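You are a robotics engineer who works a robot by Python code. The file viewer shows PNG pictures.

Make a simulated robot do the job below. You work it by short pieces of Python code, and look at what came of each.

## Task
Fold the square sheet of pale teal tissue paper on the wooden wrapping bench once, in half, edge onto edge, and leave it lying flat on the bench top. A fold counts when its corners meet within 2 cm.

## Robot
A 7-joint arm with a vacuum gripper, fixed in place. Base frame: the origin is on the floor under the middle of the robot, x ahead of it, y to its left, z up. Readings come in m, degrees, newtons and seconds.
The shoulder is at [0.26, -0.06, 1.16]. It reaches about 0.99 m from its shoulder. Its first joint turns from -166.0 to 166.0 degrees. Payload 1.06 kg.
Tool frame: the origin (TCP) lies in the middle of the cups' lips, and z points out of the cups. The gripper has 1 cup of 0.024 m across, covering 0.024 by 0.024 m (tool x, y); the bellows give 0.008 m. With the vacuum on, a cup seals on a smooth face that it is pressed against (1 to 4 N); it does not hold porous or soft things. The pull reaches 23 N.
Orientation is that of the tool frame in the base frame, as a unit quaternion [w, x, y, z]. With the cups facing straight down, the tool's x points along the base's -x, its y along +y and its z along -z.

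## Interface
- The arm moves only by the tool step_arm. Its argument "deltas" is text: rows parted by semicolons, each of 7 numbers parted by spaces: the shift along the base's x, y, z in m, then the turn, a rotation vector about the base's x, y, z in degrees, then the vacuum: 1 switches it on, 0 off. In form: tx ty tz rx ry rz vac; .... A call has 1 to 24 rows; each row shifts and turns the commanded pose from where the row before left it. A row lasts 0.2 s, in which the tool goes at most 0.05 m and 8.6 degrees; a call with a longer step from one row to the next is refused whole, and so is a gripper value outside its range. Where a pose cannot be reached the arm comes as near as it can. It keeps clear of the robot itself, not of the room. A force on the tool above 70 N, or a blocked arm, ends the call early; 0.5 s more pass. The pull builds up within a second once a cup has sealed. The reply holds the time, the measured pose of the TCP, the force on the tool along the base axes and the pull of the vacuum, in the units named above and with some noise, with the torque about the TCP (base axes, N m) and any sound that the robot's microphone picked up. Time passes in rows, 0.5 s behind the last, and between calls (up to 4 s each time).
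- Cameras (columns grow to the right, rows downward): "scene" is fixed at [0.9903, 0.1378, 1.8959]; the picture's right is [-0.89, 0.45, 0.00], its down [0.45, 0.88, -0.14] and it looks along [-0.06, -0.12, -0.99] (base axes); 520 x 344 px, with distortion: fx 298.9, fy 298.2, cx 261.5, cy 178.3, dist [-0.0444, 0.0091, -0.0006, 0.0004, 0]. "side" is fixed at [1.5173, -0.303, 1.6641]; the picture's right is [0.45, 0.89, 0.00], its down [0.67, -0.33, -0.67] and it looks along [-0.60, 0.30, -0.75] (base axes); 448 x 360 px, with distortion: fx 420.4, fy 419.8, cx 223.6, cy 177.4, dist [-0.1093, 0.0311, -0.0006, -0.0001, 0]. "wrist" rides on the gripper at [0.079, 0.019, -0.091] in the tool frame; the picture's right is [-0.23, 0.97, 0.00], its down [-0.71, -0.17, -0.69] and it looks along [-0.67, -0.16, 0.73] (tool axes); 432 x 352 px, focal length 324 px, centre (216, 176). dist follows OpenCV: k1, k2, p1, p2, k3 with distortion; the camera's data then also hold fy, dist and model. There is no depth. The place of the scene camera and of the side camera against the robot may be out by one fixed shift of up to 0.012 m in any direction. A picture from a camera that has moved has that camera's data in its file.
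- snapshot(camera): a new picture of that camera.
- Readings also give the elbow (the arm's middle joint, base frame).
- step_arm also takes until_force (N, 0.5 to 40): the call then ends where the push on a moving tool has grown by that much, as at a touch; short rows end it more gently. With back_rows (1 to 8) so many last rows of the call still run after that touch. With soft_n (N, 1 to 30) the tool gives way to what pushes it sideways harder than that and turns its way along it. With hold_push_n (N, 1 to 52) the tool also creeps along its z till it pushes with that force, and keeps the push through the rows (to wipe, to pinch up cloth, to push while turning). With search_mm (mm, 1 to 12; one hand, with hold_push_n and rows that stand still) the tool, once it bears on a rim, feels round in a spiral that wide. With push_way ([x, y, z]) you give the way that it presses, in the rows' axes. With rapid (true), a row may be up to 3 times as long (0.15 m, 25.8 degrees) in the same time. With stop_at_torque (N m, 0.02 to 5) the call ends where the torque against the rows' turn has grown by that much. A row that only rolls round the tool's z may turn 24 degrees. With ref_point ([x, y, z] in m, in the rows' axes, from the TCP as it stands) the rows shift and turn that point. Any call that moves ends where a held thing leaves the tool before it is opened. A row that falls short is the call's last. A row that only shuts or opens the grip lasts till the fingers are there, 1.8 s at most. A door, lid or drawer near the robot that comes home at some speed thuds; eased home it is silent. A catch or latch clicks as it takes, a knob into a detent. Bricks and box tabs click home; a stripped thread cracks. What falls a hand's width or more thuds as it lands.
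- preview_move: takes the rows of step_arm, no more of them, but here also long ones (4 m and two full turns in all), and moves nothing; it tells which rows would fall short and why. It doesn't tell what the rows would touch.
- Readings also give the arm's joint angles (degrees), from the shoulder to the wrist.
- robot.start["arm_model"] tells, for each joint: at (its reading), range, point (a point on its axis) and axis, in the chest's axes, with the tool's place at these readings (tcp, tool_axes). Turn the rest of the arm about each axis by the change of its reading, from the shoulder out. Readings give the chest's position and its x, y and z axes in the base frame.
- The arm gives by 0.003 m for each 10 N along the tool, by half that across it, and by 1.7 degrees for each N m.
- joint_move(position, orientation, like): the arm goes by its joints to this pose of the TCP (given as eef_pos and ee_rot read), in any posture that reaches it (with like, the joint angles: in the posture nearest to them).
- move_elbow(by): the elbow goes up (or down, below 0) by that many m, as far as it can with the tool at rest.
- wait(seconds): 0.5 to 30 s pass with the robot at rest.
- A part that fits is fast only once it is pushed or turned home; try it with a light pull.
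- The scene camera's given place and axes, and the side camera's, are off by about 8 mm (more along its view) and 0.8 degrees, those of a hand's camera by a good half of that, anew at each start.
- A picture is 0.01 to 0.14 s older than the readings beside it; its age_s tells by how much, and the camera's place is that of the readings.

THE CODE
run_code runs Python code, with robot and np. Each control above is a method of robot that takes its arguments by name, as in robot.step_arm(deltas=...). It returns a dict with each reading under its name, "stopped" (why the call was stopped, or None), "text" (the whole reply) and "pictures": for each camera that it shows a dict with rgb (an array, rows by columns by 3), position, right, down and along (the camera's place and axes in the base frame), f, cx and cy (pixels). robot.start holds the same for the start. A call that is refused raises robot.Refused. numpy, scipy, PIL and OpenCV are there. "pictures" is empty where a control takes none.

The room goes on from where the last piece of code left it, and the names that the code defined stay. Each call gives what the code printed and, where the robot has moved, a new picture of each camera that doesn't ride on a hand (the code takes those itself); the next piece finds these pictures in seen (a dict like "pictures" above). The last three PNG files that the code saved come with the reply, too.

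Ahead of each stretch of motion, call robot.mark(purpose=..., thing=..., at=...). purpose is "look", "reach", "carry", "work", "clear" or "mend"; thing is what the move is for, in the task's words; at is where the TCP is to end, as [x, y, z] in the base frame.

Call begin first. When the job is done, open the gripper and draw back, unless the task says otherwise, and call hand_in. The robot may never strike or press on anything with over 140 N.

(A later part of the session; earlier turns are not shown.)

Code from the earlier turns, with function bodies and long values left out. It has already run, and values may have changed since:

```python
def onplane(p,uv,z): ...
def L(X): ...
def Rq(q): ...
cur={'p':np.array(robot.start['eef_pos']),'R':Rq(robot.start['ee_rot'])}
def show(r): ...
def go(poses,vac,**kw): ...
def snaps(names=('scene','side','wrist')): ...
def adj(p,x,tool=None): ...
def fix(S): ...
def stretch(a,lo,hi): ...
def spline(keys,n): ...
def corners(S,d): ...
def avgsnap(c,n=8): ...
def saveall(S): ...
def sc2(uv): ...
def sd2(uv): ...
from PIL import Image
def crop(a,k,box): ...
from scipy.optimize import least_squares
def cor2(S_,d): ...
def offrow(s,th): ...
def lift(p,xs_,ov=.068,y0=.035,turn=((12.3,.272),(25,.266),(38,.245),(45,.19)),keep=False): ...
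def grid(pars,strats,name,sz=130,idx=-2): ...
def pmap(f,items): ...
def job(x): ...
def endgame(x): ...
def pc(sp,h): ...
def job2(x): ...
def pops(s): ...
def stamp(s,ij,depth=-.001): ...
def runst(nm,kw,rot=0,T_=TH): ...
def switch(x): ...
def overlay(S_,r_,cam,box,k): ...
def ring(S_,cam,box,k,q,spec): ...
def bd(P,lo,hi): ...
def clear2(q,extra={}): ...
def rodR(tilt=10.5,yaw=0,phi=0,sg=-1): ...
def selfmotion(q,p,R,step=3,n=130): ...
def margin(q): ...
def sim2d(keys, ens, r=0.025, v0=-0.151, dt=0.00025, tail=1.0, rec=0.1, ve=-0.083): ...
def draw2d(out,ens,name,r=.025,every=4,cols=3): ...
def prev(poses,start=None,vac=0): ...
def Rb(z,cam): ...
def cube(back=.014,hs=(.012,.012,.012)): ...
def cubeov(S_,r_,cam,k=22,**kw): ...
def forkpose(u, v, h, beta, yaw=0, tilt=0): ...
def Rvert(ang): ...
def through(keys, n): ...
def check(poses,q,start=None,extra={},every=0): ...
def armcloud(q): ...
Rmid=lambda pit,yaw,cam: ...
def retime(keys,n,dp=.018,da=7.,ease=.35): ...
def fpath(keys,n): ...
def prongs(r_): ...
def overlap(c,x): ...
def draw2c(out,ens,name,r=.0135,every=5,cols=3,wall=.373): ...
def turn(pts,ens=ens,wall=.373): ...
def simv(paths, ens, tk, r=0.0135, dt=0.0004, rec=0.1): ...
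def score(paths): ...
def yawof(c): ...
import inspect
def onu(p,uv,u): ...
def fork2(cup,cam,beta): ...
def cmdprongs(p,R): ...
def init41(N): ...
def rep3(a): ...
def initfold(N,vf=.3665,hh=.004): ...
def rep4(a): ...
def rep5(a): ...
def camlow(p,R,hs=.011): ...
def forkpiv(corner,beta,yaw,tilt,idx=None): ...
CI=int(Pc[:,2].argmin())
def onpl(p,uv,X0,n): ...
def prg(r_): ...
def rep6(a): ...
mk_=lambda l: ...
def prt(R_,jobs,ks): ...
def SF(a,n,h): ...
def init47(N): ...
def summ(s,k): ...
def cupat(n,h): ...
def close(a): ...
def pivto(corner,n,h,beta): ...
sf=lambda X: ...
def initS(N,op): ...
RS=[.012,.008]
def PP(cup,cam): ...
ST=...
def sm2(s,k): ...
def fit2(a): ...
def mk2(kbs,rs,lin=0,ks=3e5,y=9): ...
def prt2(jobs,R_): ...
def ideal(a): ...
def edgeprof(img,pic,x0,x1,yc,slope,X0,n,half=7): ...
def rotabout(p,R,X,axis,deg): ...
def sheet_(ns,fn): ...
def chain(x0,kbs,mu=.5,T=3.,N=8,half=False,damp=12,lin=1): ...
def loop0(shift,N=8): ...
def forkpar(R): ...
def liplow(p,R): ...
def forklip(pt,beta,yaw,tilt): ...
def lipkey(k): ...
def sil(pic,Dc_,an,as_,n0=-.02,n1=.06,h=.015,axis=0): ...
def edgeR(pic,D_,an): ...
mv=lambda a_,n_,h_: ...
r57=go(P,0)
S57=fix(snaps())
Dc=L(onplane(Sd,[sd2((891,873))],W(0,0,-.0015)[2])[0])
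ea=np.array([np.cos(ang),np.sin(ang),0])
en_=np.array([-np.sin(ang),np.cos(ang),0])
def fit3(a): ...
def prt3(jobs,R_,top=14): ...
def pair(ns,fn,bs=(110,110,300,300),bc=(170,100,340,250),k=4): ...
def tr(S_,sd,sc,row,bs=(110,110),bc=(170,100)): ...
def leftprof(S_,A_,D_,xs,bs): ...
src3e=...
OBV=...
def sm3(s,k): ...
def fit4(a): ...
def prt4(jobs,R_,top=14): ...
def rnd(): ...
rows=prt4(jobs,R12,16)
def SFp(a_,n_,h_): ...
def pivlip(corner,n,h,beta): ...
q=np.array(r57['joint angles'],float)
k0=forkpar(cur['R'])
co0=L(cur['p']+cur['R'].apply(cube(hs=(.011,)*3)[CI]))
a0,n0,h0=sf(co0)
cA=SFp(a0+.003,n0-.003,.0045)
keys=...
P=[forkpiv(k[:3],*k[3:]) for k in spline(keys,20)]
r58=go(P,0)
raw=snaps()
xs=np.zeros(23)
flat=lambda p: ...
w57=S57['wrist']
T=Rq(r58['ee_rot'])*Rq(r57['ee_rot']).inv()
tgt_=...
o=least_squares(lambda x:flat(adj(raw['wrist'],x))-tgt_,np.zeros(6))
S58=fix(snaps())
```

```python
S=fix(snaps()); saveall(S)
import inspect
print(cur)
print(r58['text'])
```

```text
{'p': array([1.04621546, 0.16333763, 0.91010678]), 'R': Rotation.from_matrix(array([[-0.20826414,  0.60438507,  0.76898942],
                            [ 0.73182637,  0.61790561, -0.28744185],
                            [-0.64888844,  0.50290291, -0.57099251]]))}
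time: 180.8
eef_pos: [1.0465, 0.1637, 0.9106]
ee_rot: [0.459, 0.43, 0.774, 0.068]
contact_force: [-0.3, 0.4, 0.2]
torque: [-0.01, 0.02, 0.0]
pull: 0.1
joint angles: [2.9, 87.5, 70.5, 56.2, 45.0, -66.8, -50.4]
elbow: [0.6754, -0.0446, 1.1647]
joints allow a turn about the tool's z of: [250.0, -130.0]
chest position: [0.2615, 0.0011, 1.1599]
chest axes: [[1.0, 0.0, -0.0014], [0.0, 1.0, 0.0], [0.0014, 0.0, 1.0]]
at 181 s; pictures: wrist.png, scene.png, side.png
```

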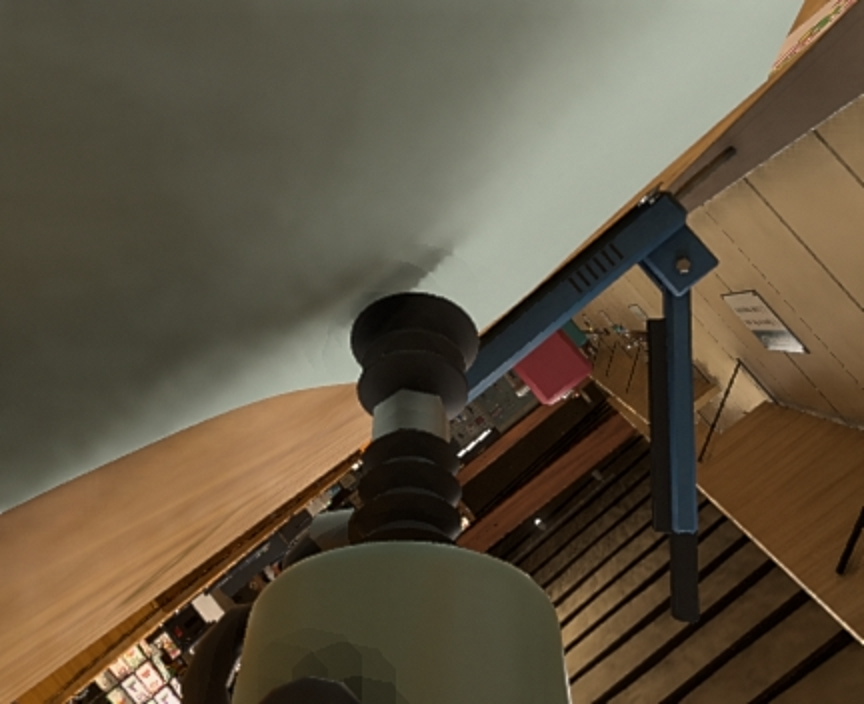

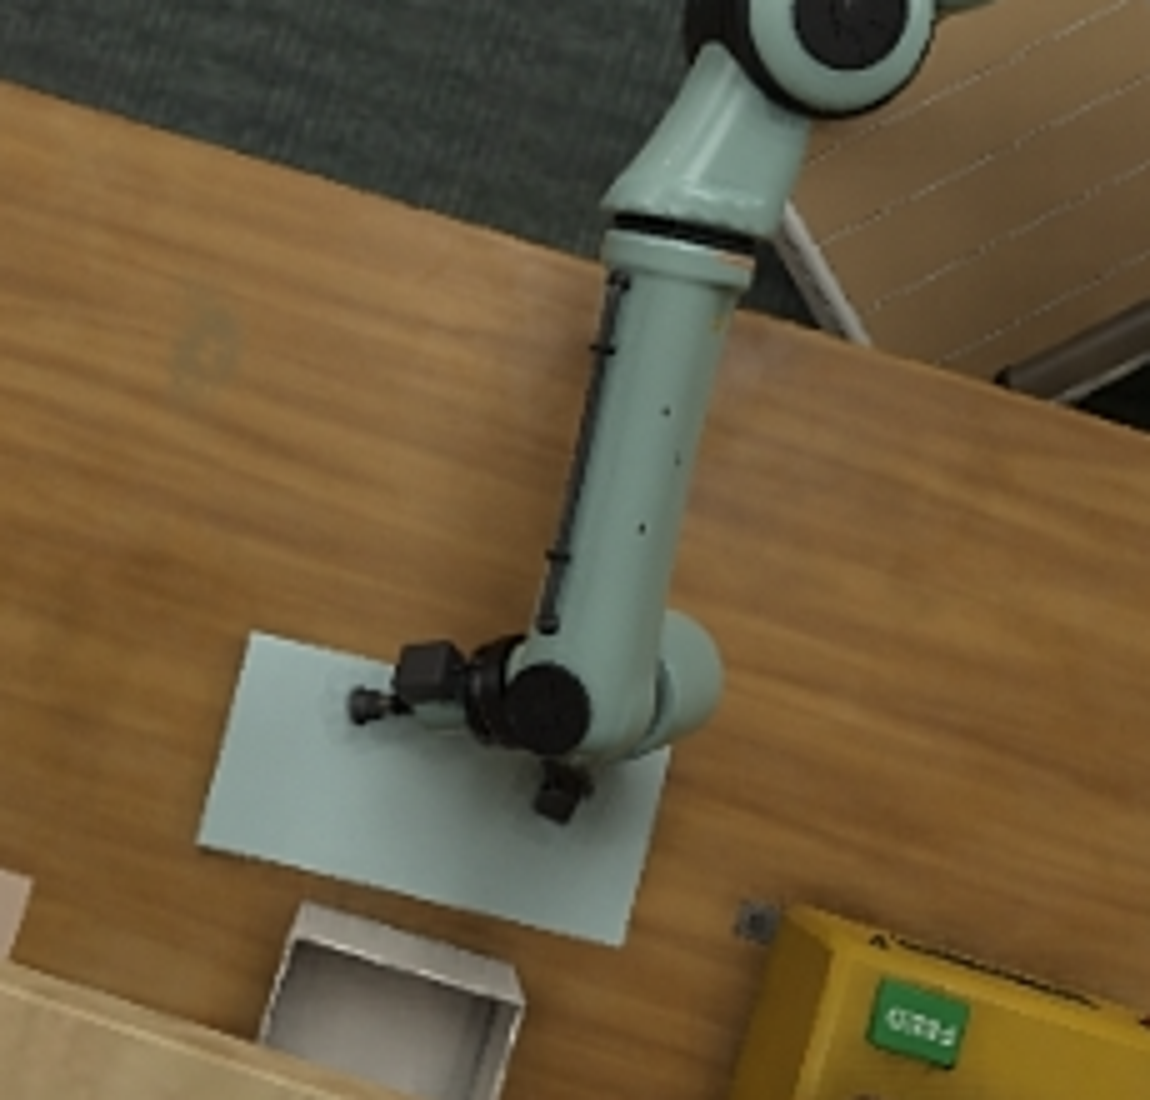

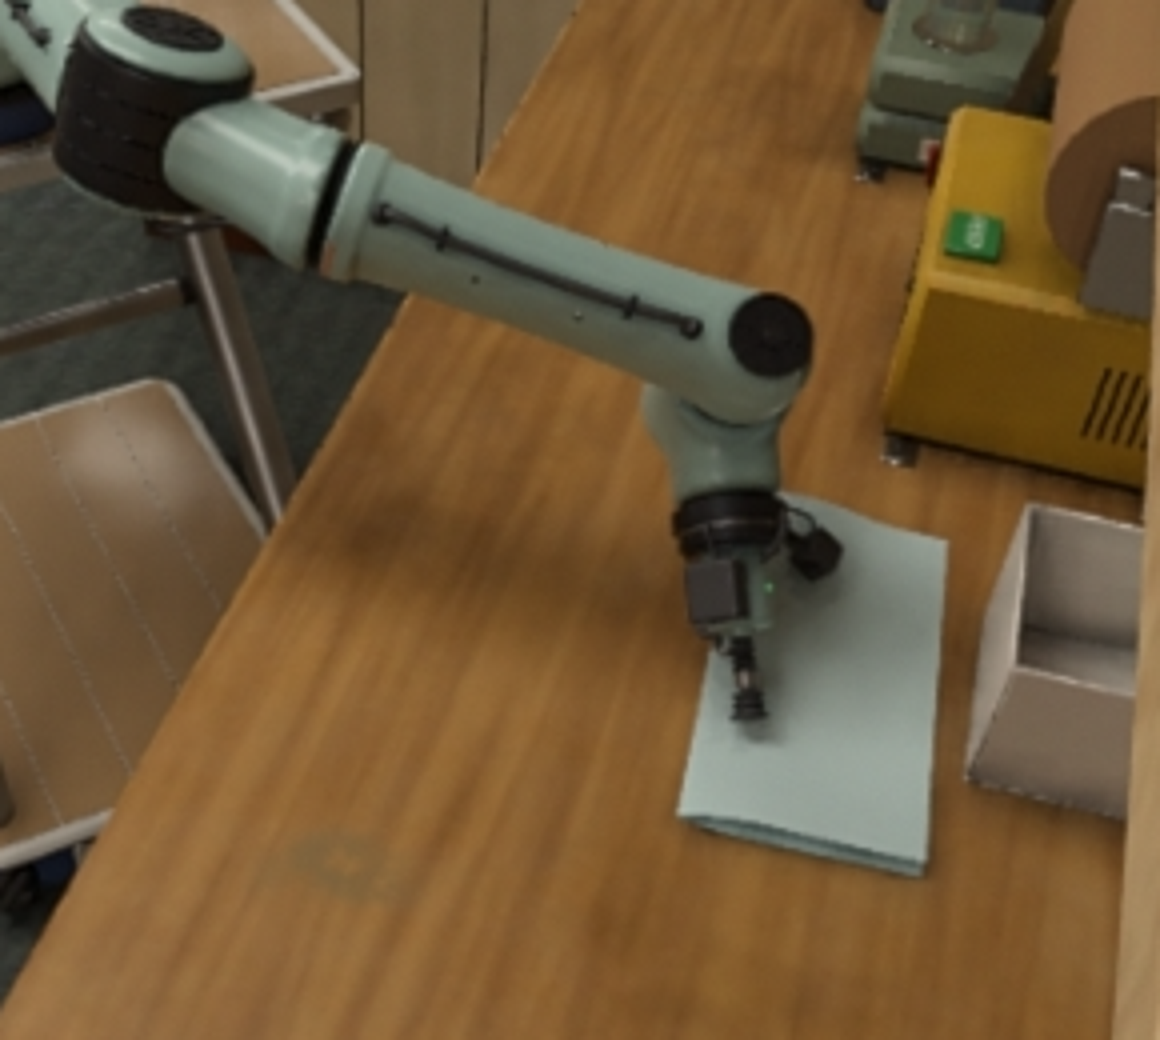

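```python
print(src3e)
print(OBV)
print(ST, RS)
Sa={c:avgsnap(c,12) for c in ('side','scene')}
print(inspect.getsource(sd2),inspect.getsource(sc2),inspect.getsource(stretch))
a=np.array(sd2((640,760)));b=np.array(sd2((980,920)))
crop(Sa['side']['rgb'],14,(int(a[0]),int(a[1]),int(b[0]),int(b[1]))).save('z1.png')
a=np.array(sd2((740,450)));b=np.array(sd2((1000,610)))
crop(Sa['side']['rgb'],16,(int(a[0]),int(a[1]),int(b[0]),int(b[1]))).save('z2.png')
```

```text
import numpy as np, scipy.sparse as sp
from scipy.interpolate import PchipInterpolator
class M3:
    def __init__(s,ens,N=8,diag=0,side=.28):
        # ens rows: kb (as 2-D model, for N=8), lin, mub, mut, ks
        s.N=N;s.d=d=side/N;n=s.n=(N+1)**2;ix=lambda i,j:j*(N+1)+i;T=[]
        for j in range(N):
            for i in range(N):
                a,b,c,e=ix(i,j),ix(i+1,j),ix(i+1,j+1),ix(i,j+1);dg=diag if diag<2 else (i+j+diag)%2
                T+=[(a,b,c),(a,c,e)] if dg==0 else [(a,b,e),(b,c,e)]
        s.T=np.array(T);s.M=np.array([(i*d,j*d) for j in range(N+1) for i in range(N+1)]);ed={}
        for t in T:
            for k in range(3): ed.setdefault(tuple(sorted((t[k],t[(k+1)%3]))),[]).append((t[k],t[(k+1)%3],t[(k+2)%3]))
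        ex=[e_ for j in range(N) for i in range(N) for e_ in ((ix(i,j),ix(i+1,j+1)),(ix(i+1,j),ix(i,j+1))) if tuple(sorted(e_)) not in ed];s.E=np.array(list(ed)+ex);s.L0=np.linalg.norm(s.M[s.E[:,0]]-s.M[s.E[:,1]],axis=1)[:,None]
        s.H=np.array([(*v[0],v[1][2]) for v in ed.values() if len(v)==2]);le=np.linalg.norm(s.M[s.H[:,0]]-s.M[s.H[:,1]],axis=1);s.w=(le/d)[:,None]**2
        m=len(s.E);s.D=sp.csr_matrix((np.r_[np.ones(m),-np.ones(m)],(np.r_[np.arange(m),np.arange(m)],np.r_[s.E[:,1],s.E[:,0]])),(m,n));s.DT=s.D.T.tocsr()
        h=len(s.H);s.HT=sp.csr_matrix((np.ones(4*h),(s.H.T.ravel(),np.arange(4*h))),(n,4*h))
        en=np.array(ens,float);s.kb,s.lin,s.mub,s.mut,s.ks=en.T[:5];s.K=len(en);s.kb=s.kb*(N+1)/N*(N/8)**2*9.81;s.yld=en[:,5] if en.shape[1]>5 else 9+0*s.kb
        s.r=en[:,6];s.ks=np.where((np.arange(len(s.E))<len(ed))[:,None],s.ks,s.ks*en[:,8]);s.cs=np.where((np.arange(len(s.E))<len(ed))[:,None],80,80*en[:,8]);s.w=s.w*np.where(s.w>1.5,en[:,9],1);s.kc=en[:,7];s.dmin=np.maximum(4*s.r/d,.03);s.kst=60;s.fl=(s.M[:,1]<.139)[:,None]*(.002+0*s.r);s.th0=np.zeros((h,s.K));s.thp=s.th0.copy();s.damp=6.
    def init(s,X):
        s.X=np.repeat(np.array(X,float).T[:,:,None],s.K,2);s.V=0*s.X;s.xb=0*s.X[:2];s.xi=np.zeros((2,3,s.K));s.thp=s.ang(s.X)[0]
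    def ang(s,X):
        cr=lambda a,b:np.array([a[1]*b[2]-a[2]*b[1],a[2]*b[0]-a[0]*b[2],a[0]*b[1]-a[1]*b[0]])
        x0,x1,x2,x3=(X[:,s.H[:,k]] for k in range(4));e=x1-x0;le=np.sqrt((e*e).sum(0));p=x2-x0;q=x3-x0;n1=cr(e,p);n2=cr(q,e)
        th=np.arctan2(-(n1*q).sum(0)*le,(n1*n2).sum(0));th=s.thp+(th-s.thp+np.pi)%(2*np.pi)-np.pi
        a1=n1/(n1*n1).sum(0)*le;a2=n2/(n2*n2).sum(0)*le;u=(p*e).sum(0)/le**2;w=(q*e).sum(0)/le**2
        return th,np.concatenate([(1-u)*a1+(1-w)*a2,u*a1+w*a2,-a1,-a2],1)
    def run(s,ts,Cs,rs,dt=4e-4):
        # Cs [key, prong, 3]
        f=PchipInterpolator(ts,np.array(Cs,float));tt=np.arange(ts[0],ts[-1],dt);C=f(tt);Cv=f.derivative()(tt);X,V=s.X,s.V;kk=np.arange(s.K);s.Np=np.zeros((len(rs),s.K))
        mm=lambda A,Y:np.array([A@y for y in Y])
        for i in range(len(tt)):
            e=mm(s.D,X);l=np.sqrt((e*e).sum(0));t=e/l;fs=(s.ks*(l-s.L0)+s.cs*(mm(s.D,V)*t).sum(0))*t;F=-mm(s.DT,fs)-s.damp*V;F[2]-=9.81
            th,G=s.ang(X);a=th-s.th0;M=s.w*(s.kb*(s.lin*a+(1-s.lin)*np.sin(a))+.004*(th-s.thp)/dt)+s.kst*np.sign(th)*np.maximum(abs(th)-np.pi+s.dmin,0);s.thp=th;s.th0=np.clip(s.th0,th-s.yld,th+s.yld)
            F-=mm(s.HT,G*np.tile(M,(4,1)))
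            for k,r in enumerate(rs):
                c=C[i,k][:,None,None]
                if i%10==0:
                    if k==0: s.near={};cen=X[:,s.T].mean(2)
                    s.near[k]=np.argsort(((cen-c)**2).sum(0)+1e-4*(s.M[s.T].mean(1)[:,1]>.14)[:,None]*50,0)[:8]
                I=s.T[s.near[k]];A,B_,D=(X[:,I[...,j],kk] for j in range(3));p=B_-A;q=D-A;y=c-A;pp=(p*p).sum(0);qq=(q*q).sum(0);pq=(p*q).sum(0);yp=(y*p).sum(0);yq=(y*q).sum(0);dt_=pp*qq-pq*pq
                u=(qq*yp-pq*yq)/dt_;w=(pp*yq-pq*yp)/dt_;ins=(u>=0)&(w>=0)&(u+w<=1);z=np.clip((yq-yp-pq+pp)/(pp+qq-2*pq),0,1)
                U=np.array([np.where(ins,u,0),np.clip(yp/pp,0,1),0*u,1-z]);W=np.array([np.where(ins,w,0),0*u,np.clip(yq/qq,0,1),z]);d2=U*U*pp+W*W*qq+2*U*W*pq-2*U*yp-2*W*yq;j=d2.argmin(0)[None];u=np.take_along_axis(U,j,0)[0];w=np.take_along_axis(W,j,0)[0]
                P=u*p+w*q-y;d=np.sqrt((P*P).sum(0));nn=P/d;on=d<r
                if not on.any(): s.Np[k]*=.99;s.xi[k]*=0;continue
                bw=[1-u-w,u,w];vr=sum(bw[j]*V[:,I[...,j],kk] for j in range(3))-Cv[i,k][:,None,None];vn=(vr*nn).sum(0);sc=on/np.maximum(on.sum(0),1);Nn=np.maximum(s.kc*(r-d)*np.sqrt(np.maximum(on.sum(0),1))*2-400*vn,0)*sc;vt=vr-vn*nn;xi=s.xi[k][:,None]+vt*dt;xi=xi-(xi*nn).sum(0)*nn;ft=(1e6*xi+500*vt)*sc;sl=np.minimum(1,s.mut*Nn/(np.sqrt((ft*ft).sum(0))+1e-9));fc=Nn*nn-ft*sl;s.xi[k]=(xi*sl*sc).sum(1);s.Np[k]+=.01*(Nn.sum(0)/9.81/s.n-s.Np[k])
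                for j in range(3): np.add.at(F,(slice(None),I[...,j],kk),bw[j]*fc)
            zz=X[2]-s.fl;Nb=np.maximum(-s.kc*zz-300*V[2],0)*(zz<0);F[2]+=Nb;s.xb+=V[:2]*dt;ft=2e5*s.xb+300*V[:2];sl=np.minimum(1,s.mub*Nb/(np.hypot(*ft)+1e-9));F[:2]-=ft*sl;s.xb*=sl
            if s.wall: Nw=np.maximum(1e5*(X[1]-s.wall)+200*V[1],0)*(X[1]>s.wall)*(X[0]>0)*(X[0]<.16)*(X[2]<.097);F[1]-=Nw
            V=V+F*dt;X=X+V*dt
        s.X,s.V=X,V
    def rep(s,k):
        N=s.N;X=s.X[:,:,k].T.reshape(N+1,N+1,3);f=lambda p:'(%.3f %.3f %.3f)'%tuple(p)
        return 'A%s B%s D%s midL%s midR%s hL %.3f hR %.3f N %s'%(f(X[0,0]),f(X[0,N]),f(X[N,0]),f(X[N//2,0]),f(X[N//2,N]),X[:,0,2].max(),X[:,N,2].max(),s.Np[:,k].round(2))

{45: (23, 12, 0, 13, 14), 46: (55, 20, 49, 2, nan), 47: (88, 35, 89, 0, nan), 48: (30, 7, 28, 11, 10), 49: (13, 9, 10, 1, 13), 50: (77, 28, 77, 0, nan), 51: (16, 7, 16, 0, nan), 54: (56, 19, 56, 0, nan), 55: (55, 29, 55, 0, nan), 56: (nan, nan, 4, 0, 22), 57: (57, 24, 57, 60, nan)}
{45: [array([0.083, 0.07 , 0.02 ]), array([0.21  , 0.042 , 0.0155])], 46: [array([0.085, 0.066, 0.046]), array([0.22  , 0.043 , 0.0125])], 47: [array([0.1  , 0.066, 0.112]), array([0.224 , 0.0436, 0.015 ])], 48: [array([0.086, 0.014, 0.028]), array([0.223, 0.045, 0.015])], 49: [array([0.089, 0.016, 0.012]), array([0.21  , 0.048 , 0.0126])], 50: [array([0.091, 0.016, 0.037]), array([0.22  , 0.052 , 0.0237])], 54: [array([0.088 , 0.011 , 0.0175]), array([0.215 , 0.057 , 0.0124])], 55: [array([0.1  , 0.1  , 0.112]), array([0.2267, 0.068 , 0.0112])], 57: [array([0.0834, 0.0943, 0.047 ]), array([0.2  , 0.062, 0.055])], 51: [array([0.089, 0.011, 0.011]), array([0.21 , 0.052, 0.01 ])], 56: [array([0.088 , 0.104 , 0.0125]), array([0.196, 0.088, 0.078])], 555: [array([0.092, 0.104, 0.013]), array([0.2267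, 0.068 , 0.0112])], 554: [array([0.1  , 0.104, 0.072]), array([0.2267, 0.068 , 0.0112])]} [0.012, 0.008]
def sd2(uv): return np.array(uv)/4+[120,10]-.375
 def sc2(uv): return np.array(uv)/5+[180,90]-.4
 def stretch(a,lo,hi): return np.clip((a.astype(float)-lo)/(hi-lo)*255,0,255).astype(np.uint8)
at 181 s; pictures: z1.png, z2.png
```

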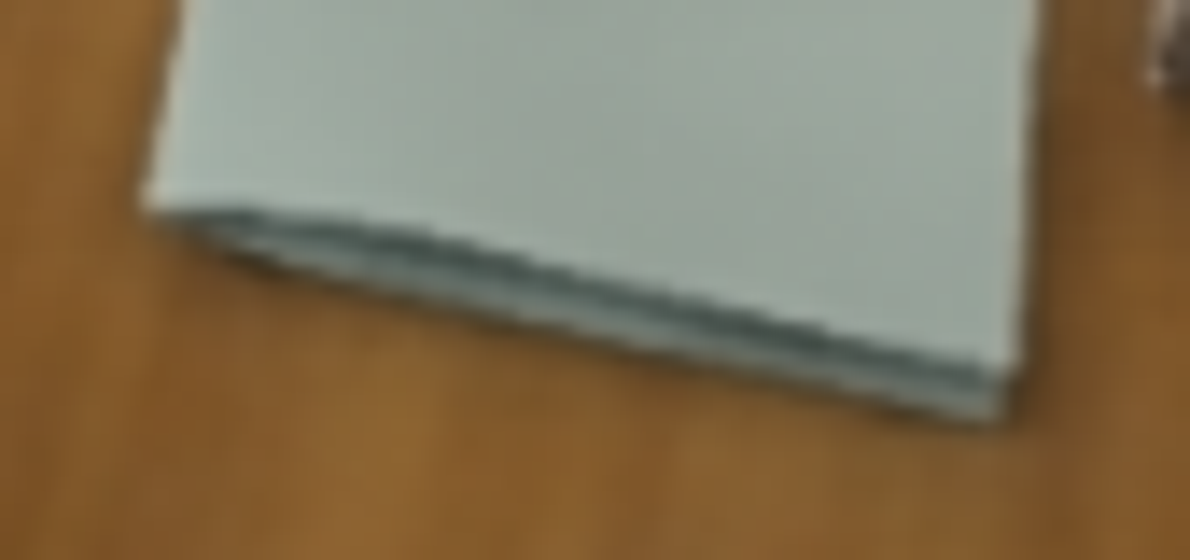

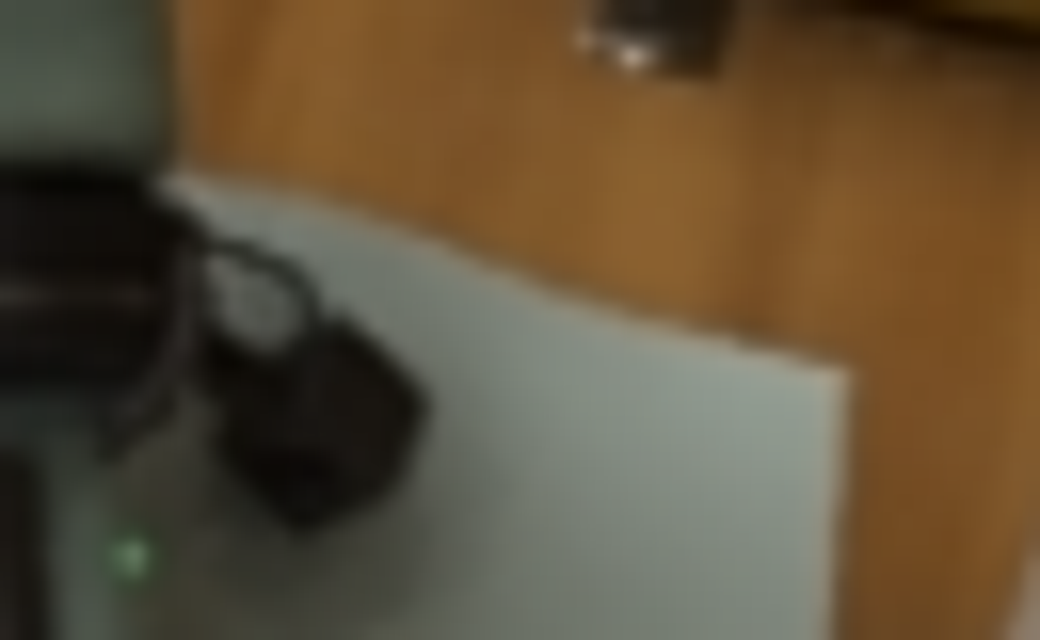

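```python
robot.mark(purpose='work',thing='fold of the tissue paper',at=[float(x) for x in cur['p']])
r59=robot.wait(seconds=30);print(r59['text'][:260])
Sb={c:avgsnap(c,12) for c in ('side','scene')}
def cmpz(A_,B_,nm='z1.png'):
    a=np.array(sd2((640,760)));b=np.array(sd2((980,920)));bx=(int(a[0]),int(a[1]),int(b[0]),int(b[1]))
    i1=np.array(crop(A_['side']['rgb'],12,bx));i2=np.array(crop(B_['side']['rgb'],12,bx))
    d=np.array(crop(np.clip(128+4*(B_['side']['rgb']-A_['side']['rgb']),0,255),12,bx))
    Image.fromarray(np.vstack([i1,i2,d])).save(nm)
cmpz(Sa,Sb)
```

```text
time: 211.0
eef_pos: [1.0464, 0.164, 0.9106]
ee_rot: [0.459, 0.43, 0.775, 0.069]
contact_force: [0.0, -0.2, -0.1]
mean force: [-0.01, 0.0, 0.23]
torque: [0.01, 0.04, 0.01]
pull: 0.1
joint angles: [2.9, 87.5, 70.5, 56.2, 45.0, -66.8, -50.4]
elbow: [0.6754, -0.0
at 211 s; pictures: scene, side, z1.png
```

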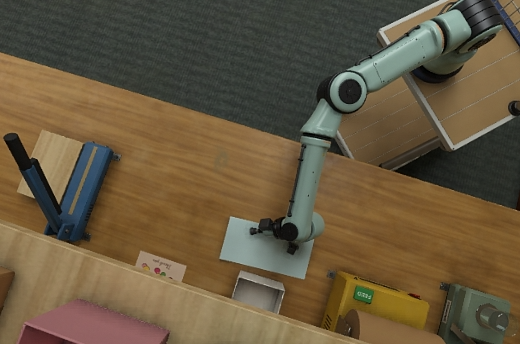

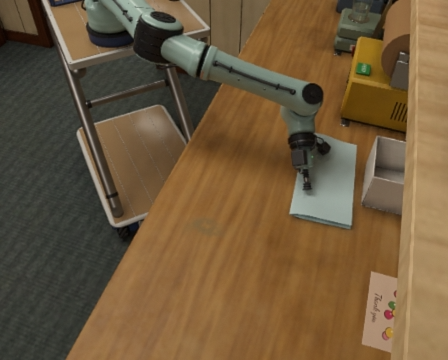

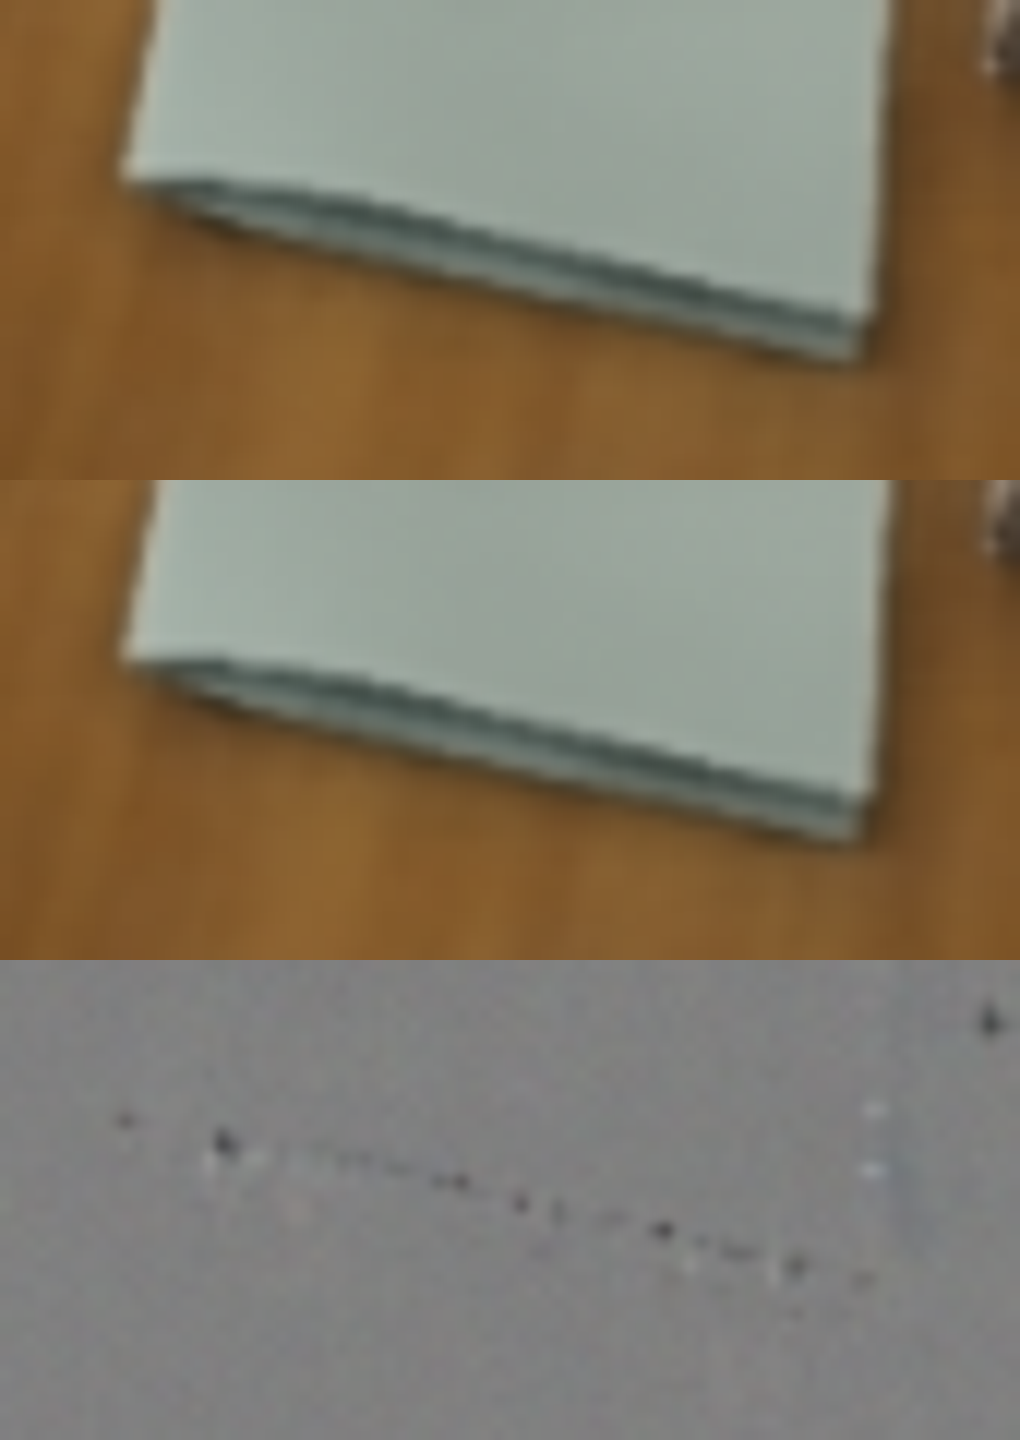

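```python
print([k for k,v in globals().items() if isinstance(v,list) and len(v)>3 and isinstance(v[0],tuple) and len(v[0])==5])
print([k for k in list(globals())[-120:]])
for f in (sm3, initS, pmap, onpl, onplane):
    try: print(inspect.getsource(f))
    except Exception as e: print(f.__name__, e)
import os; print(os.cpu_count())
```

```text
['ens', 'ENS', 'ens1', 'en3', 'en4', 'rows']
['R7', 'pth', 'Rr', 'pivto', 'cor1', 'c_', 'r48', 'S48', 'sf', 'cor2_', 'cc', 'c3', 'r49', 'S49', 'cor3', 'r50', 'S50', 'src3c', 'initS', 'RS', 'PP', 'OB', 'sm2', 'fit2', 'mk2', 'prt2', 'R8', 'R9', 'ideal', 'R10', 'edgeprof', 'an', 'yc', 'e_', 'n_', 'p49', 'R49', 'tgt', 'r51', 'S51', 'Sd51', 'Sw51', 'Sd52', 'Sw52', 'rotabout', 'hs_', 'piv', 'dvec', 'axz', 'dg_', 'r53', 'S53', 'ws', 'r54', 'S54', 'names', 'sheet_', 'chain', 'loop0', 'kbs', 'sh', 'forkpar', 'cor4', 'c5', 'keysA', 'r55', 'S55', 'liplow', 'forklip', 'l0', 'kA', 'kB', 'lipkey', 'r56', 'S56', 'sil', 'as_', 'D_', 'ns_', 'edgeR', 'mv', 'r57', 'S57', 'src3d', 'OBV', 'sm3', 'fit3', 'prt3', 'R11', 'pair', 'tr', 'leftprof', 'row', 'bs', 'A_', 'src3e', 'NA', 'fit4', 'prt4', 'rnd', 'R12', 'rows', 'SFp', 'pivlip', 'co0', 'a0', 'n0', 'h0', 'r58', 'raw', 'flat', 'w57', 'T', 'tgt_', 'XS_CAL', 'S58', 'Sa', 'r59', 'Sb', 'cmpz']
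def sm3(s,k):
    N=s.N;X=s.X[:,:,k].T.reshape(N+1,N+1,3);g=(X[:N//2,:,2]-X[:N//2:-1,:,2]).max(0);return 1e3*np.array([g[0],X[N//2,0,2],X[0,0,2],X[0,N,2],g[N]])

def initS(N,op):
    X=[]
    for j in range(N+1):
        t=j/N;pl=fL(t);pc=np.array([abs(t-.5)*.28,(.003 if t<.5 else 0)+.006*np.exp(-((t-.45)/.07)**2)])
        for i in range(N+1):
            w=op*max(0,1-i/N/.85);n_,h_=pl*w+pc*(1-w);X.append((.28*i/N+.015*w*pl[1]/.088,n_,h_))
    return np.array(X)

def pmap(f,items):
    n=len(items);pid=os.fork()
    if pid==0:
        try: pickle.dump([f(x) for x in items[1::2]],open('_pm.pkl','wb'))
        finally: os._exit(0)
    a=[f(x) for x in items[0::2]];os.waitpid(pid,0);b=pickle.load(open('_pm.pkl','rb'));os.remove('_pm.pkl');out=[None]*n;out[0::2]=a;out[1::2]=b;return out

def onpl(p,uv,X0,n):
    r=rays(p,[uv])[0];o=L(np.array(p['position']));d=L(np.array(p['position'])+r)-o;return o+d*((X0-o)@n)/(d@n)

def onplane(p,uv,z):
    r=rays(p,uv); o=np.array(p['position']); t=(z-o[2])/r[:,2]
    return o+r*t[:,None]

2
at 211 s; pictures: none, as the robot has not moved
```

```python
print('     ','|'.join(' '.join('-' if x!=x else '%d'%x for x in v) for v in OBV.values()))
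print(len(rows))
for r_ in rows[:14]: print('%4.1f'%r_[0],r_[1],'\n     ',r_[2])
print('lin=0:')
for r_ in [x for x in rows if x[4][1]<.05][:10]: print('%4.1f'%r_[0],r_[1],'\n     ',r_[2])
print(rows[0][4])
```

```text
23 12 0 13 14|55 20 49 2 -|88 35 89 0 -|30 7 28 11 10|13 9 10 1 13|77 28 77 0 -|16 7 16 0 -|56 19 56 0 -|55 29 55 0 -|- - 4 0 22|57 24 57 60 -
240
10.0  8 0 kb0.59 l0.20 ks1e+06 r0.0005 kc1e+05 x0.00 w1.0 
      20 2 5 2 15|49 15 40 1 10|93 28 94 13 13|44 7 39 1 10|16 0 8 1 12|54 11 48 1 21|20 0 13 2 11|35 0 30 1 12|74 17 71 1 12|39 2 6 11 47|52 6 27 6 42
10.1  8 2 kb0.66 l0.20 ks1e+06 r0.0005 kc1e+05 x0.00 w2.0 
      18 11 3 1 12|47 24 37 1 5|77 38 78 1 4|44 15 37 1 7|13 2 5 1 9|59 23 55 4 15|18 2 11 1 7|29 6 21 1 10|68 43 64 1 7|27 17 1 34 56|45 23 17 26 50
10.3  8 0 kb0.37 l0.60 ks1e+06 r0.0005 kc3e+05 x0.03 w0.5 
      27 0 4 1 17|54 11 35 2 16|74 16 69 2 18|47 0 37 1 13|22 0 16 1 14|59 7 50 1 18|24 0 18 1 12|35 0 24 1 14|71 17 64 1 15|33 0 1 1 32|57 0 48 1 30
10.5  8 0 kb0.62 l0.20 ks1e+06 r0.0015 kc1e+05 x0.20 w1.0 
      21 2 6 2 15|50 16 41 1 10|102 31 103 21 21|45 7 41 1 9|17 0 9 2 12|55 12 49 1 20|21 0 15 2 11|35 0 31 1 13|75 19 72 1 12|39 2 6 10 47|51 6 27 7 43
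10.5  8 0 kb0.42 l0.35 ks1e+06 r0.0035 kc3e+05 x0.00 w1.0 
      23 2 4 2 16|50 15 36 2 13|65 23 58 2 14|38 5 25 1 10|17 0 8 1 13|48 11 35 1 19|17 0 9 2 12|23 0 12 1 11|63 23 54 2 11|32 5 1 4 38|53 6 27 1 41
10.5  8 0 kb0.57 l0.10 ks1e+06 r0.0015 kc1e+05 x0.20 w1.0 
      14 0 3 1 11|49 16 41 1 5|76 26 77 1 2|37 8 28 1 7|8 0 3 1 7|50 12 40 1 20|9 0 3 1 5|19 0 10 1 8|61 21 54 1 9|30 4 2 11 41|51 6 26 6 43
10.6  8 2 kb0.80 l0.20 ks1e+05 r0.0015 kc3e+05 x1.00 w2.0 
      19 13 5 1 10|45 21 36 1 4|84 44 85 1 2|44 16 39 1 6|13 3 8 2 9|58 23 53 3 14|15 2 10 1 6|31 7 27 1 7|76 49 76 1 5|23 18 2 47 62|45 27 19 30 52
10.6  8 0 kb0.65 l0.20 ks1e+06 r0.0015 kc3e+05 x0.20 w0.5 
      20 1 6 1 15|52 15 42 2 12|108 31 108 21 21|47 6 44 1 9|14 0 7 1 12|61 10 57 1 19|13 0 7 1 10|27 0 23 1 10|82 22 80 2 11|37 0 6 1 32|53 1 38 1 35
10.6  8 0 kb0.69 l0.10 ks1e+06 r0.0025 kc3e+05 x0.00 w1.0 
      16 1 5 1 11|49 16 43 1 6|91 30 92 10 10|41 7 36 1 6|11 0 5 1 9|53 12 48 1 19|10 0 5 1 8|17 0 10 1 8|69 26 67 1 6|31 7 3 19 45|50 7 26 9 42
10.6  8 2 kb0.59 l0.20 ks3e+05 r0.0005 kc1e+05 x0.00 w2.0 
      18 12 2 1 11|45 22 34 1 5|70 36 67 1 5|41 15 30 1 7|12 2 4 1 9|53 22 42 1 16|15 2 6 1 6|26 5 16 1 10|64 43 54 1 8|29 19 1 33 56|45 25 16 24 50
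10.7  8 3 kb0.60 l0.20 ks1e+06 r0.0015 kc3e+05 x0.00 w2.0 
      21 11 4 3 12|47 24 39 1 5|71 38 69 1 5|35 14 26 1 8|9 2 3 3 10|48 22 38 1 15|8 2 3 3 8|17 6 5 2 9|63 37 59 1 7|29 16 1 30 50|48 24 14 24 49
10.7  8 1 kb0.83 l0.00 ks1e+06 r0.0035 kc1e+05 x0.00 w2.0 
      12 11 1 3 11|43 29 39 1 9|63 41 62 2 8|25 19 13 1 10|11 5 1 4 11|51 30 48 12 15|11 5 1 4 10|12 8 1 2 10|42 30 35 1 9|12 10 1 3 12|44 35 18 40 53
10.8  8 0 kb0.64 l0.10 ks1e+05 r0.0025 kc3e+05 x0.00 w1.0 
      17 2 5 1 11|49 11 41 1 7|87 18 87 1 4|45 4 41 1 6|11 0 5 1 8|63 11 60 1 15|12 0 6 1 8|22 0 14 1 7|74 18 72 1 6|37 8 9 25 50|53 10 30 11 44
10.8  8 1 kb0.78 l0.00 ks3e+05 r0.0025 kc1e+05 x0.20 w1.0 
      10 9 1 2 8|44 35 32 1 7|100 58 99 4 4|34 23 23 1 7|7 4 1 3 8|80 40 80 17 17|7 4 1 3 8|8 7 1 2 8|69 47 64 1 6|8 8 1 1 8|41 44 10 43 54
lin=0:
10.7  8 1 kb0.83 l0.00 ks1e+06 r0.0035 kc1e+05 x0.00 w2.0 
      12 11 1 3 11|43 29 39 1 9|63 41 62 2 8|25 19 13 1 10|11 5 1 4 11|51 30 48 12 15|11 5 1 4 10|12 8 1 2 10|42 30 35 1 9|12 10 1 3 12|44 35 18 40 53
10.8  8 1 kb0.78 l0.00 ks3e+05 r0.0025 kc1e+05 x0.20 w1.0 
      10 9 1 2 8|44 35 32 1 7|100 58 99 4 4|34 23 23 1 7|7 4 1 3 8|80 40 80 17 17|7 4 1 3 8|8 7 1 2 8|69 47 64 1 6|8 8 1 1 8|41 44 10 43 54
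12.0  8 2 kb0.81 l0.00 ks1e+05 r0.0035 kc3e+05 x1.00 w1.0 
      10 6 1 1 9|48 25 39 1 7|101 49 102 2 4|42 18 36 1 8|11 1 2 1 9|68 24 68 2 7|11 0 2 2 8|11 3 1 1 8|84 49 84 1 6|9 7 1 59 70|46 26 20 33 53
12.0  8 0 kb0.78 l0.00 ks1e+05 r0.0035 kc1e+05 x0.03 w2.0 
      12 2 2 1 11|43 10 37 1 9|68 16 68 3 8|35 7 30 1 10|13 0 6 2 10|52 11 49 1 14|13 0 8 3 10|13 1 5 2 10|14 3 7 2 10|12 2 2 1 13|48 15 27 29 51
12.6  8 1 kb0.73 l0.00 ks1e+05 r0.0025 kc1e+05 x1.00 w1.0 
      10 8 1 2 8|26 25 2 1 7|88 58 88 3 4|32 25 17 1 7|7 5 1 2 8|67 40 64 10 12|7 4 1 2 8|8 7 1 2 8|10 9 1 1 7|8 8 1 1 8|41 44 9 44 56
13.2  8 1 kb0.82 l0.00 ks1e+06 r0.0035 kc1e+05 x0.00 w1.0 
      12 13 1 3 11|43 34 28 1 9|109 53 109 9 9|29 22 15 1 10|11 7 1 4 12|74 33 74 19 19|11 6 1 4 11|12 10 1 2 11|88 54 88 1 8|19 20 1 46 57|41 44 9 41 53
13.4  8 1 kb0.64 l0.00 ks1e+06 r0.0035 kc1e+05 x0.20 w1.0 
      11 12 1 2 11|25 25 3 1 10|37 30 18 1 10|21 21 1 1 10|11 6 1 3 12|42 32 24 1 14|11 6 1 3 11|12 9 1 2 11|41 34 25 1 9|11 11 1 2 11|41 41 5 38 52
13.5  8 3 kb0.72 l0.00 ks3e+05 r0.0035 kc1e+05 x0.00 w1.0 
      13 7 1 2 13|49 27 37 1 11|119 46 119 19 19|44 19 38 1 11|13 2 2 2 12|63 25 61 2 12|13 2 2 3 12|13 4 1 2 12|95 50 96 1 10|13 7 1 56 67|51 26 18 32 53
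13.8  8 1 kb0.84 l0.00 ks1e+05 r0.0025 kc1e+05 x0.00 w1.0 
      11 10 1 2 8|42 37 26 1 7|88 65 88 2 4|47 28 42 6 8|7 5 1 3 8|79 37 79 24 24|7 4 1 3 8|9 7 1 2 8|88 62 88 1 5|15 16 1 75 77|42 46 13 47 57
14.0  8 3 kb0.61 l0.00 ks3e+05 r0.0035 kc1e+05 x0.03 w1.0 
      13 6 1 1 13|20 11 1 1 11|71 37 66 1 11|36 16 24 1 12|13 2 2 2 12|53 24 44 1 13|13 2 2 3 12|13 4 1 2 12|16 9 1 1 12|13 7 1 55 66|50 25 15 28 51
(0.5922074350936812, np.float64(0.2), 0.3, 1.0, np.float64(1000000.0), 9, np.float64(0.0005), np.float64(100000.0), np.float64(0.0), np.float64(1.0))
at 211 s; pictures: none, as the robot has not moved
```

```python
cs_=corners(Sb,{'A':((196,845),(927,863)),'D':((197,843),(922,877)),'B':((624,947),(947,541)),'fL':((250,632),(678,817))})
def onb(p,uv,h): return onpl(p,uv,np.array([0,0,h]),np.array([0,0,1.]))
print('D side',onb(Sb['side'],sd2((922,877)),0.001).round(4),'B side',onb(Sb['side'],sd2((947,541)),0.002).round(4),'B scene',onb(Sb['scene'],sc2((624,947)),0.002).round(4),'A scene',onb(Sb['scene'],sc2((196,845)),0.011).round(4),'fL',onb(Sb['scene'],sc2((250,632)),0.005).round(4),'fR?',onb(Sb['side'],sd2((780,493)),0.008).round(4))
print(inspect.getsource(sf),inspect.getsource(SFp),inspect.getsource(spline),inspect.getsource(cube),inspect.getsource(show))
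print(Dc,ea,en_,CI,forkpar(cur['R']))
print(camlow(cur['p'],cur['R']).round(4),L(liplow(cur['p'],cur['R'])).round(4))
pm,Rm=np.array(r59['eef_pos']),Rq(r59['ee_rot']);print(camlow(pm,Rm).round(4),L(liplow(pm,Rm)).round(4))
crop(Sb['scene']['rgb'],10,(212,205,325,290)).save('z2.png')
```

```text
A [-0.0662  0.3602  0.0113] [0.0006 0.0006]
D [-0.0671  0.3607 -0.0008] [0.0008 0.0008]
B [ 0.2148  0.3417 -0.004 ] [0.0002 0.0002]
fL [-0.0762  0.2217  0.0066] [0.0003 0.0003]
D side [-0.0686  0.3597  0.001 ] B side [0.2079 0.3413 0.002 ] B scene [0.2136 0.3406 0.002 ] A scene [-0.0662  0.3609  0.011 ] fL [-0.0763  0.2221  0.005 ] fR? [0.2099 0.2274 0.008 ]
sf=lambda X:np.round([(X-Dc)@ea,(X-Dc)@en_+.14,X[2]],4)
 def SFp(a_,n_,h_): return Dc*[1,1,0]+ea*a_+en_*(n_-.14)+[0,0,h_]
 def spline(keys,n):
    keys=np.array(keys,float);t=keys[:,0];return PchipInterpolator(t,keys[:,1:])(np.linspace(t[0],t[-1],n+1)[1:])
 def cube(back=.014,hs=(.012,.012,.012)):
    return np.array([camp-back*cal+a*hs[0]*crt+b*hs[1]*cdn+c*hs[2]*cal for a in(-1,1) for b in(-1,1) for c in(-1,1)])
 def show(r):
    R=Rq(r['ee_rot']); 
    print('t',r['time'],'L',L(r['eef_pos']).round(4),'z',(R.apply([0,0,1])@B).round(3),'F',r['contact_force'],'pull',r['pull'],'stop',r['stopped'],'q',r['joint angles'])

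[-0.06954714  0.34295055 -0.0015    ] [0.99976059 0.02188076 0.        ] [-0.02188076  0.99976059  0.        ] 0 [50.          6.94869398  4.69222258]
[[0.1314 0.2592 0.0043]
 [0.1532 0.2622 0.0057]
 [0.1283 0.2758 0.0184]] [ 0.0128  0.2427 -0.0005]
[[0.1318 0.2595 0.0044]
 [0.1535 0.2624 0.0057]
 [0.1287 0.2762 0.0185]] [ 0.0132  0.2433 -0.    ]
at 211 s; pictures: z2.png
```

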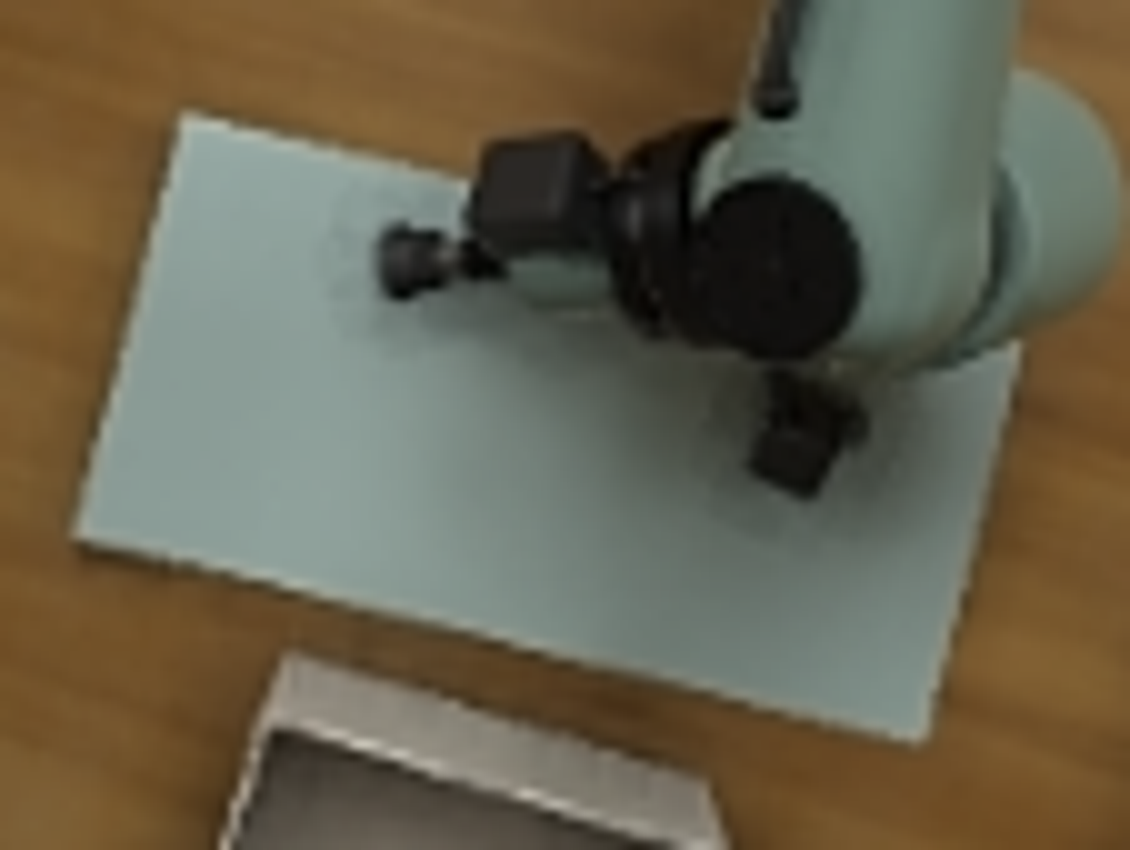

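```python
Dc=np.array([-.067,.3605,0]);an=np.radians(-4.05);ea=np.array([np.cos(an),np.sin(an),0]);en_=np.array([-np.sin(an),np.cos(an),0])
l0=L(liplow(cur['p'],cur['R']));print('lip',sf(l0),[sf(x) for x in camlow(cur['p'],cur['R'])])
def campiv(lip,n,h,beta):
    def f_(x):
        p,R=forklip(lip,beta,*x);c_=L(p+R.apply(cube(hs=(.011,)*3)[CI]));return [(c_-Dc)@en_+.14-n,c_[2]-h]
    return (*lip,beta,*least_squares(f_,[0,5]).x)
l1=l0*[1,1,0]+[0,0,-.002]
keys=[(0,*l0,*forkpar(cur['R'])),(1,*campiv(l1,.053,.010,50)),(2.2,*campiv(l1,.048,.038,49)),(3.2,*campiv(l1,.030,.042,49)),(4.6,*campiv(l1,.029,.012,50)),(5.6,*campiv(l1,.029,.004,50))]
print(np.round(keys,3))
P=[forklip(k[:3],*k[3:]) for k in spline(keys,18)]
q=check(P,np.array(r59['joint angles']),every=4)
print([sf(x) for x in camlow(*P[-1])]);print(prev(P)['text'])
```

```text
lip [ 0.088   0.0282 -0.0005] [array([0.2051, 0.053 , 0.0043]), array([0.2266, 0.0575, 0.0057]), array([0.2007, 0.0693, 0.0184])]
[[ 0.     0.013  0.243 -0.    50.     6.949  4.692]
 [ 1.     0.013  0.243 -0.002 50.     4.997  7.039]
 [ 2.2    0.013  0.243 -0.002 49.     2.406 18.485]
 [ 3.2    0.013  0.243 -0.002 49.    -5.235 20.158]
 [ 4.6    0.013  0.243 -0.002 50.    -4.814  7.85 ]
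 [ 5.6    0.013  0.243 -0.002 50.    -4.66   4.611]]
    0 q [  3  88  71  56  45 -66 -51] elbow [ 0.12 -0.16  0.26] wrist [0.153 0.176 0.122] fore-end [0.118 0.194 0.178]
    4 q [  6  89  74  56  51 -61 -55] elbow [ 0.11 -0.18  0.26] wrist [0.134 0.17  0.137] fore-end [0.091 0.183 0.188]
    8 q [ 10  90  78  56  58 -55 -66] elbow [ 0.09 -0.2   0.25] wrist [0.107 0.157 0.15 ] fore-end [0.054 0.164 0.192]
    12 q [  9  89  75  59  52 -55 -63] elbow [ 0.09 -0.2   0.26] wrist [0.12  0.152 0.138] fore-end [0.074 0.165 0.187]
    16 q [  8  88  72  62  44 -58 -56] elbow [ 0.1  -0.19  0.26] wrist [0.137 0.151 0.122] fore-end [0.103 0.17  0.178]
step 0.001 3.8 margin 28 dq 4 err 0.0000 {'bench': (-0.002, 'tool', 1), 'cart': (0.127, 'upper', 8), 'box': (0.095, 'cam', 0), 'disp': (0.127, 'wrist', 0), 'shelf': (0.119, 'fend', 0)} 
   q [  8  88  71  62  43 -58 -56] elbow [ 0.1  -0.19  0.26] wrist [0.139 0.151 0.121] fore-end [0.105 0.17  0.177]
[array([0.2077, 0.0289, 0.0027]), array([0.2296, 0.029 , 0.004 ]), array([0.2067, 0.0458, 0.0167])]
every row is in reach
at 211 s; pictures: scene, side
```

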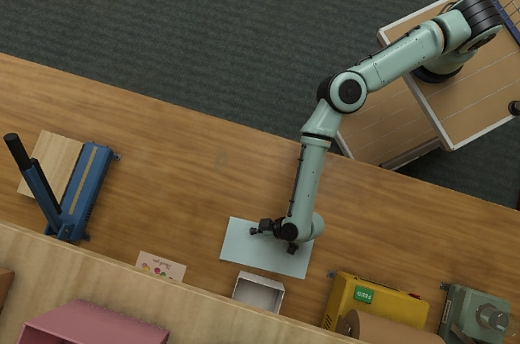

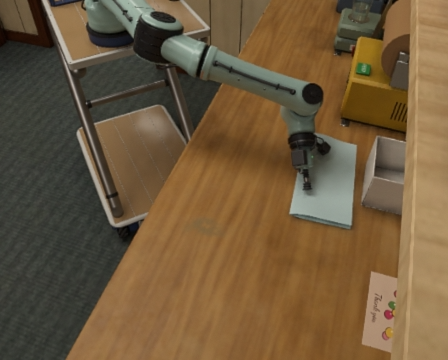

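```python
robot.mark(purpose='work',thing='fold of the tissue paper',at=[float(x) for x in P[-1][0]])
r60=go(P,0);S60=fix(snaps());saveall(S60)
pm,Rm=np.array(r60['eef_pos']),Rq(r60['ee_rot']);print([sf(x) for x in camlow(pm,Rm)],sf(L(liplow(pm,Rm))),r60['torque'])
```

```text
t 214.8 L [0.0089 0.247  0.0086] z [-0.666  0.484 -0.567] F [-0.4, -0.2, 1.8] pull 0.1 stop None q [7.7, 87.1, 71.3, 62.4, 43.0, -58.5, -55.3]
Traceback (most recent call last):
  File "code197", line 2, in <module>
    r60=go(P,0);S60=fix(snaps());saveall(S60)
                    ~~~^^^^^^^^^
  File "code7", line 8, in fix
    out[c]=adj(p,{'wrist':xs[5:11],'scene':xs[11:17],'side':xs[17:23]}[c])
           ~~~^^^^^^^^^^^^^^^^^^^^^^^^^^^^^^^^^^^^^^^^^^^^^^^^^^^^^^^^^^^^
  File "code6", line 12, in adj
    q=dict(p);R=Rm(p); q['position']=np.array(p['position'])+R@x[:3]
                ~~^^^
TypeError: 'scipy.spatial.transform._rotation.Rotation' object is not callable
at 215 s; pictures: scene, side
```

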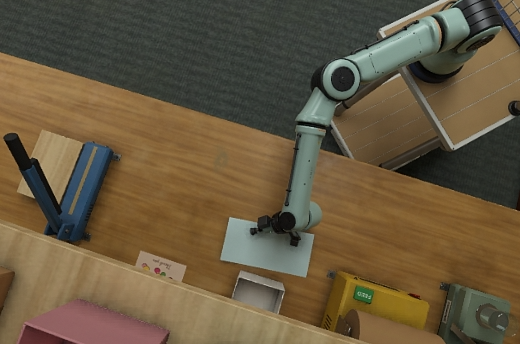

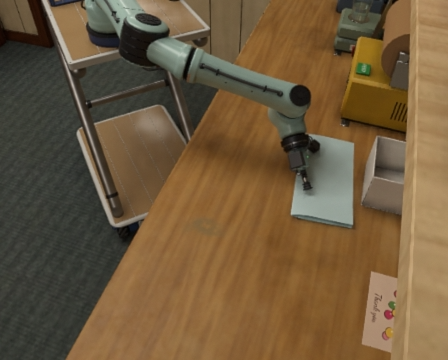

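```python
import linecache
ls_=linecache.getlines('code2');i_=[i for i,l in enumerate(ls_) if l.startswith('def Rm')][0];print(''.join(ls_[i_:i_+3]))
j_=i_+1
while ls_[j_].startswith(' '): j_+=1
exec(''.join(ls_[i_:j_]))
S60=fix(snaps());saveall(S60)
def rep(r_):
    p_,R_=np.array(r_['eef_pos']),Rq(r_['ee_rot']);print('cam',[sf(x) for x in camlow(p_,R_)[:2]],'lip',sf(L(liplow(p_,R_))),'T',r_['torque'])
rep(r60)
```

```text
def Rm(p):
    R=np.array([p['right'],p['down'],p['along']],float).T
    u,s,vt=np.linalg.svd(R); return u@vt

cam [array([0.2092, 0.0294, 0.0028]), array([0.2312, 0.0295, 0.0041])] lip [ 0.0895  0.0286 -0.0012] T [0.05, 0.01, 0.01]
at 215 s; pictures: wrist.png, scene.png, side.png
```

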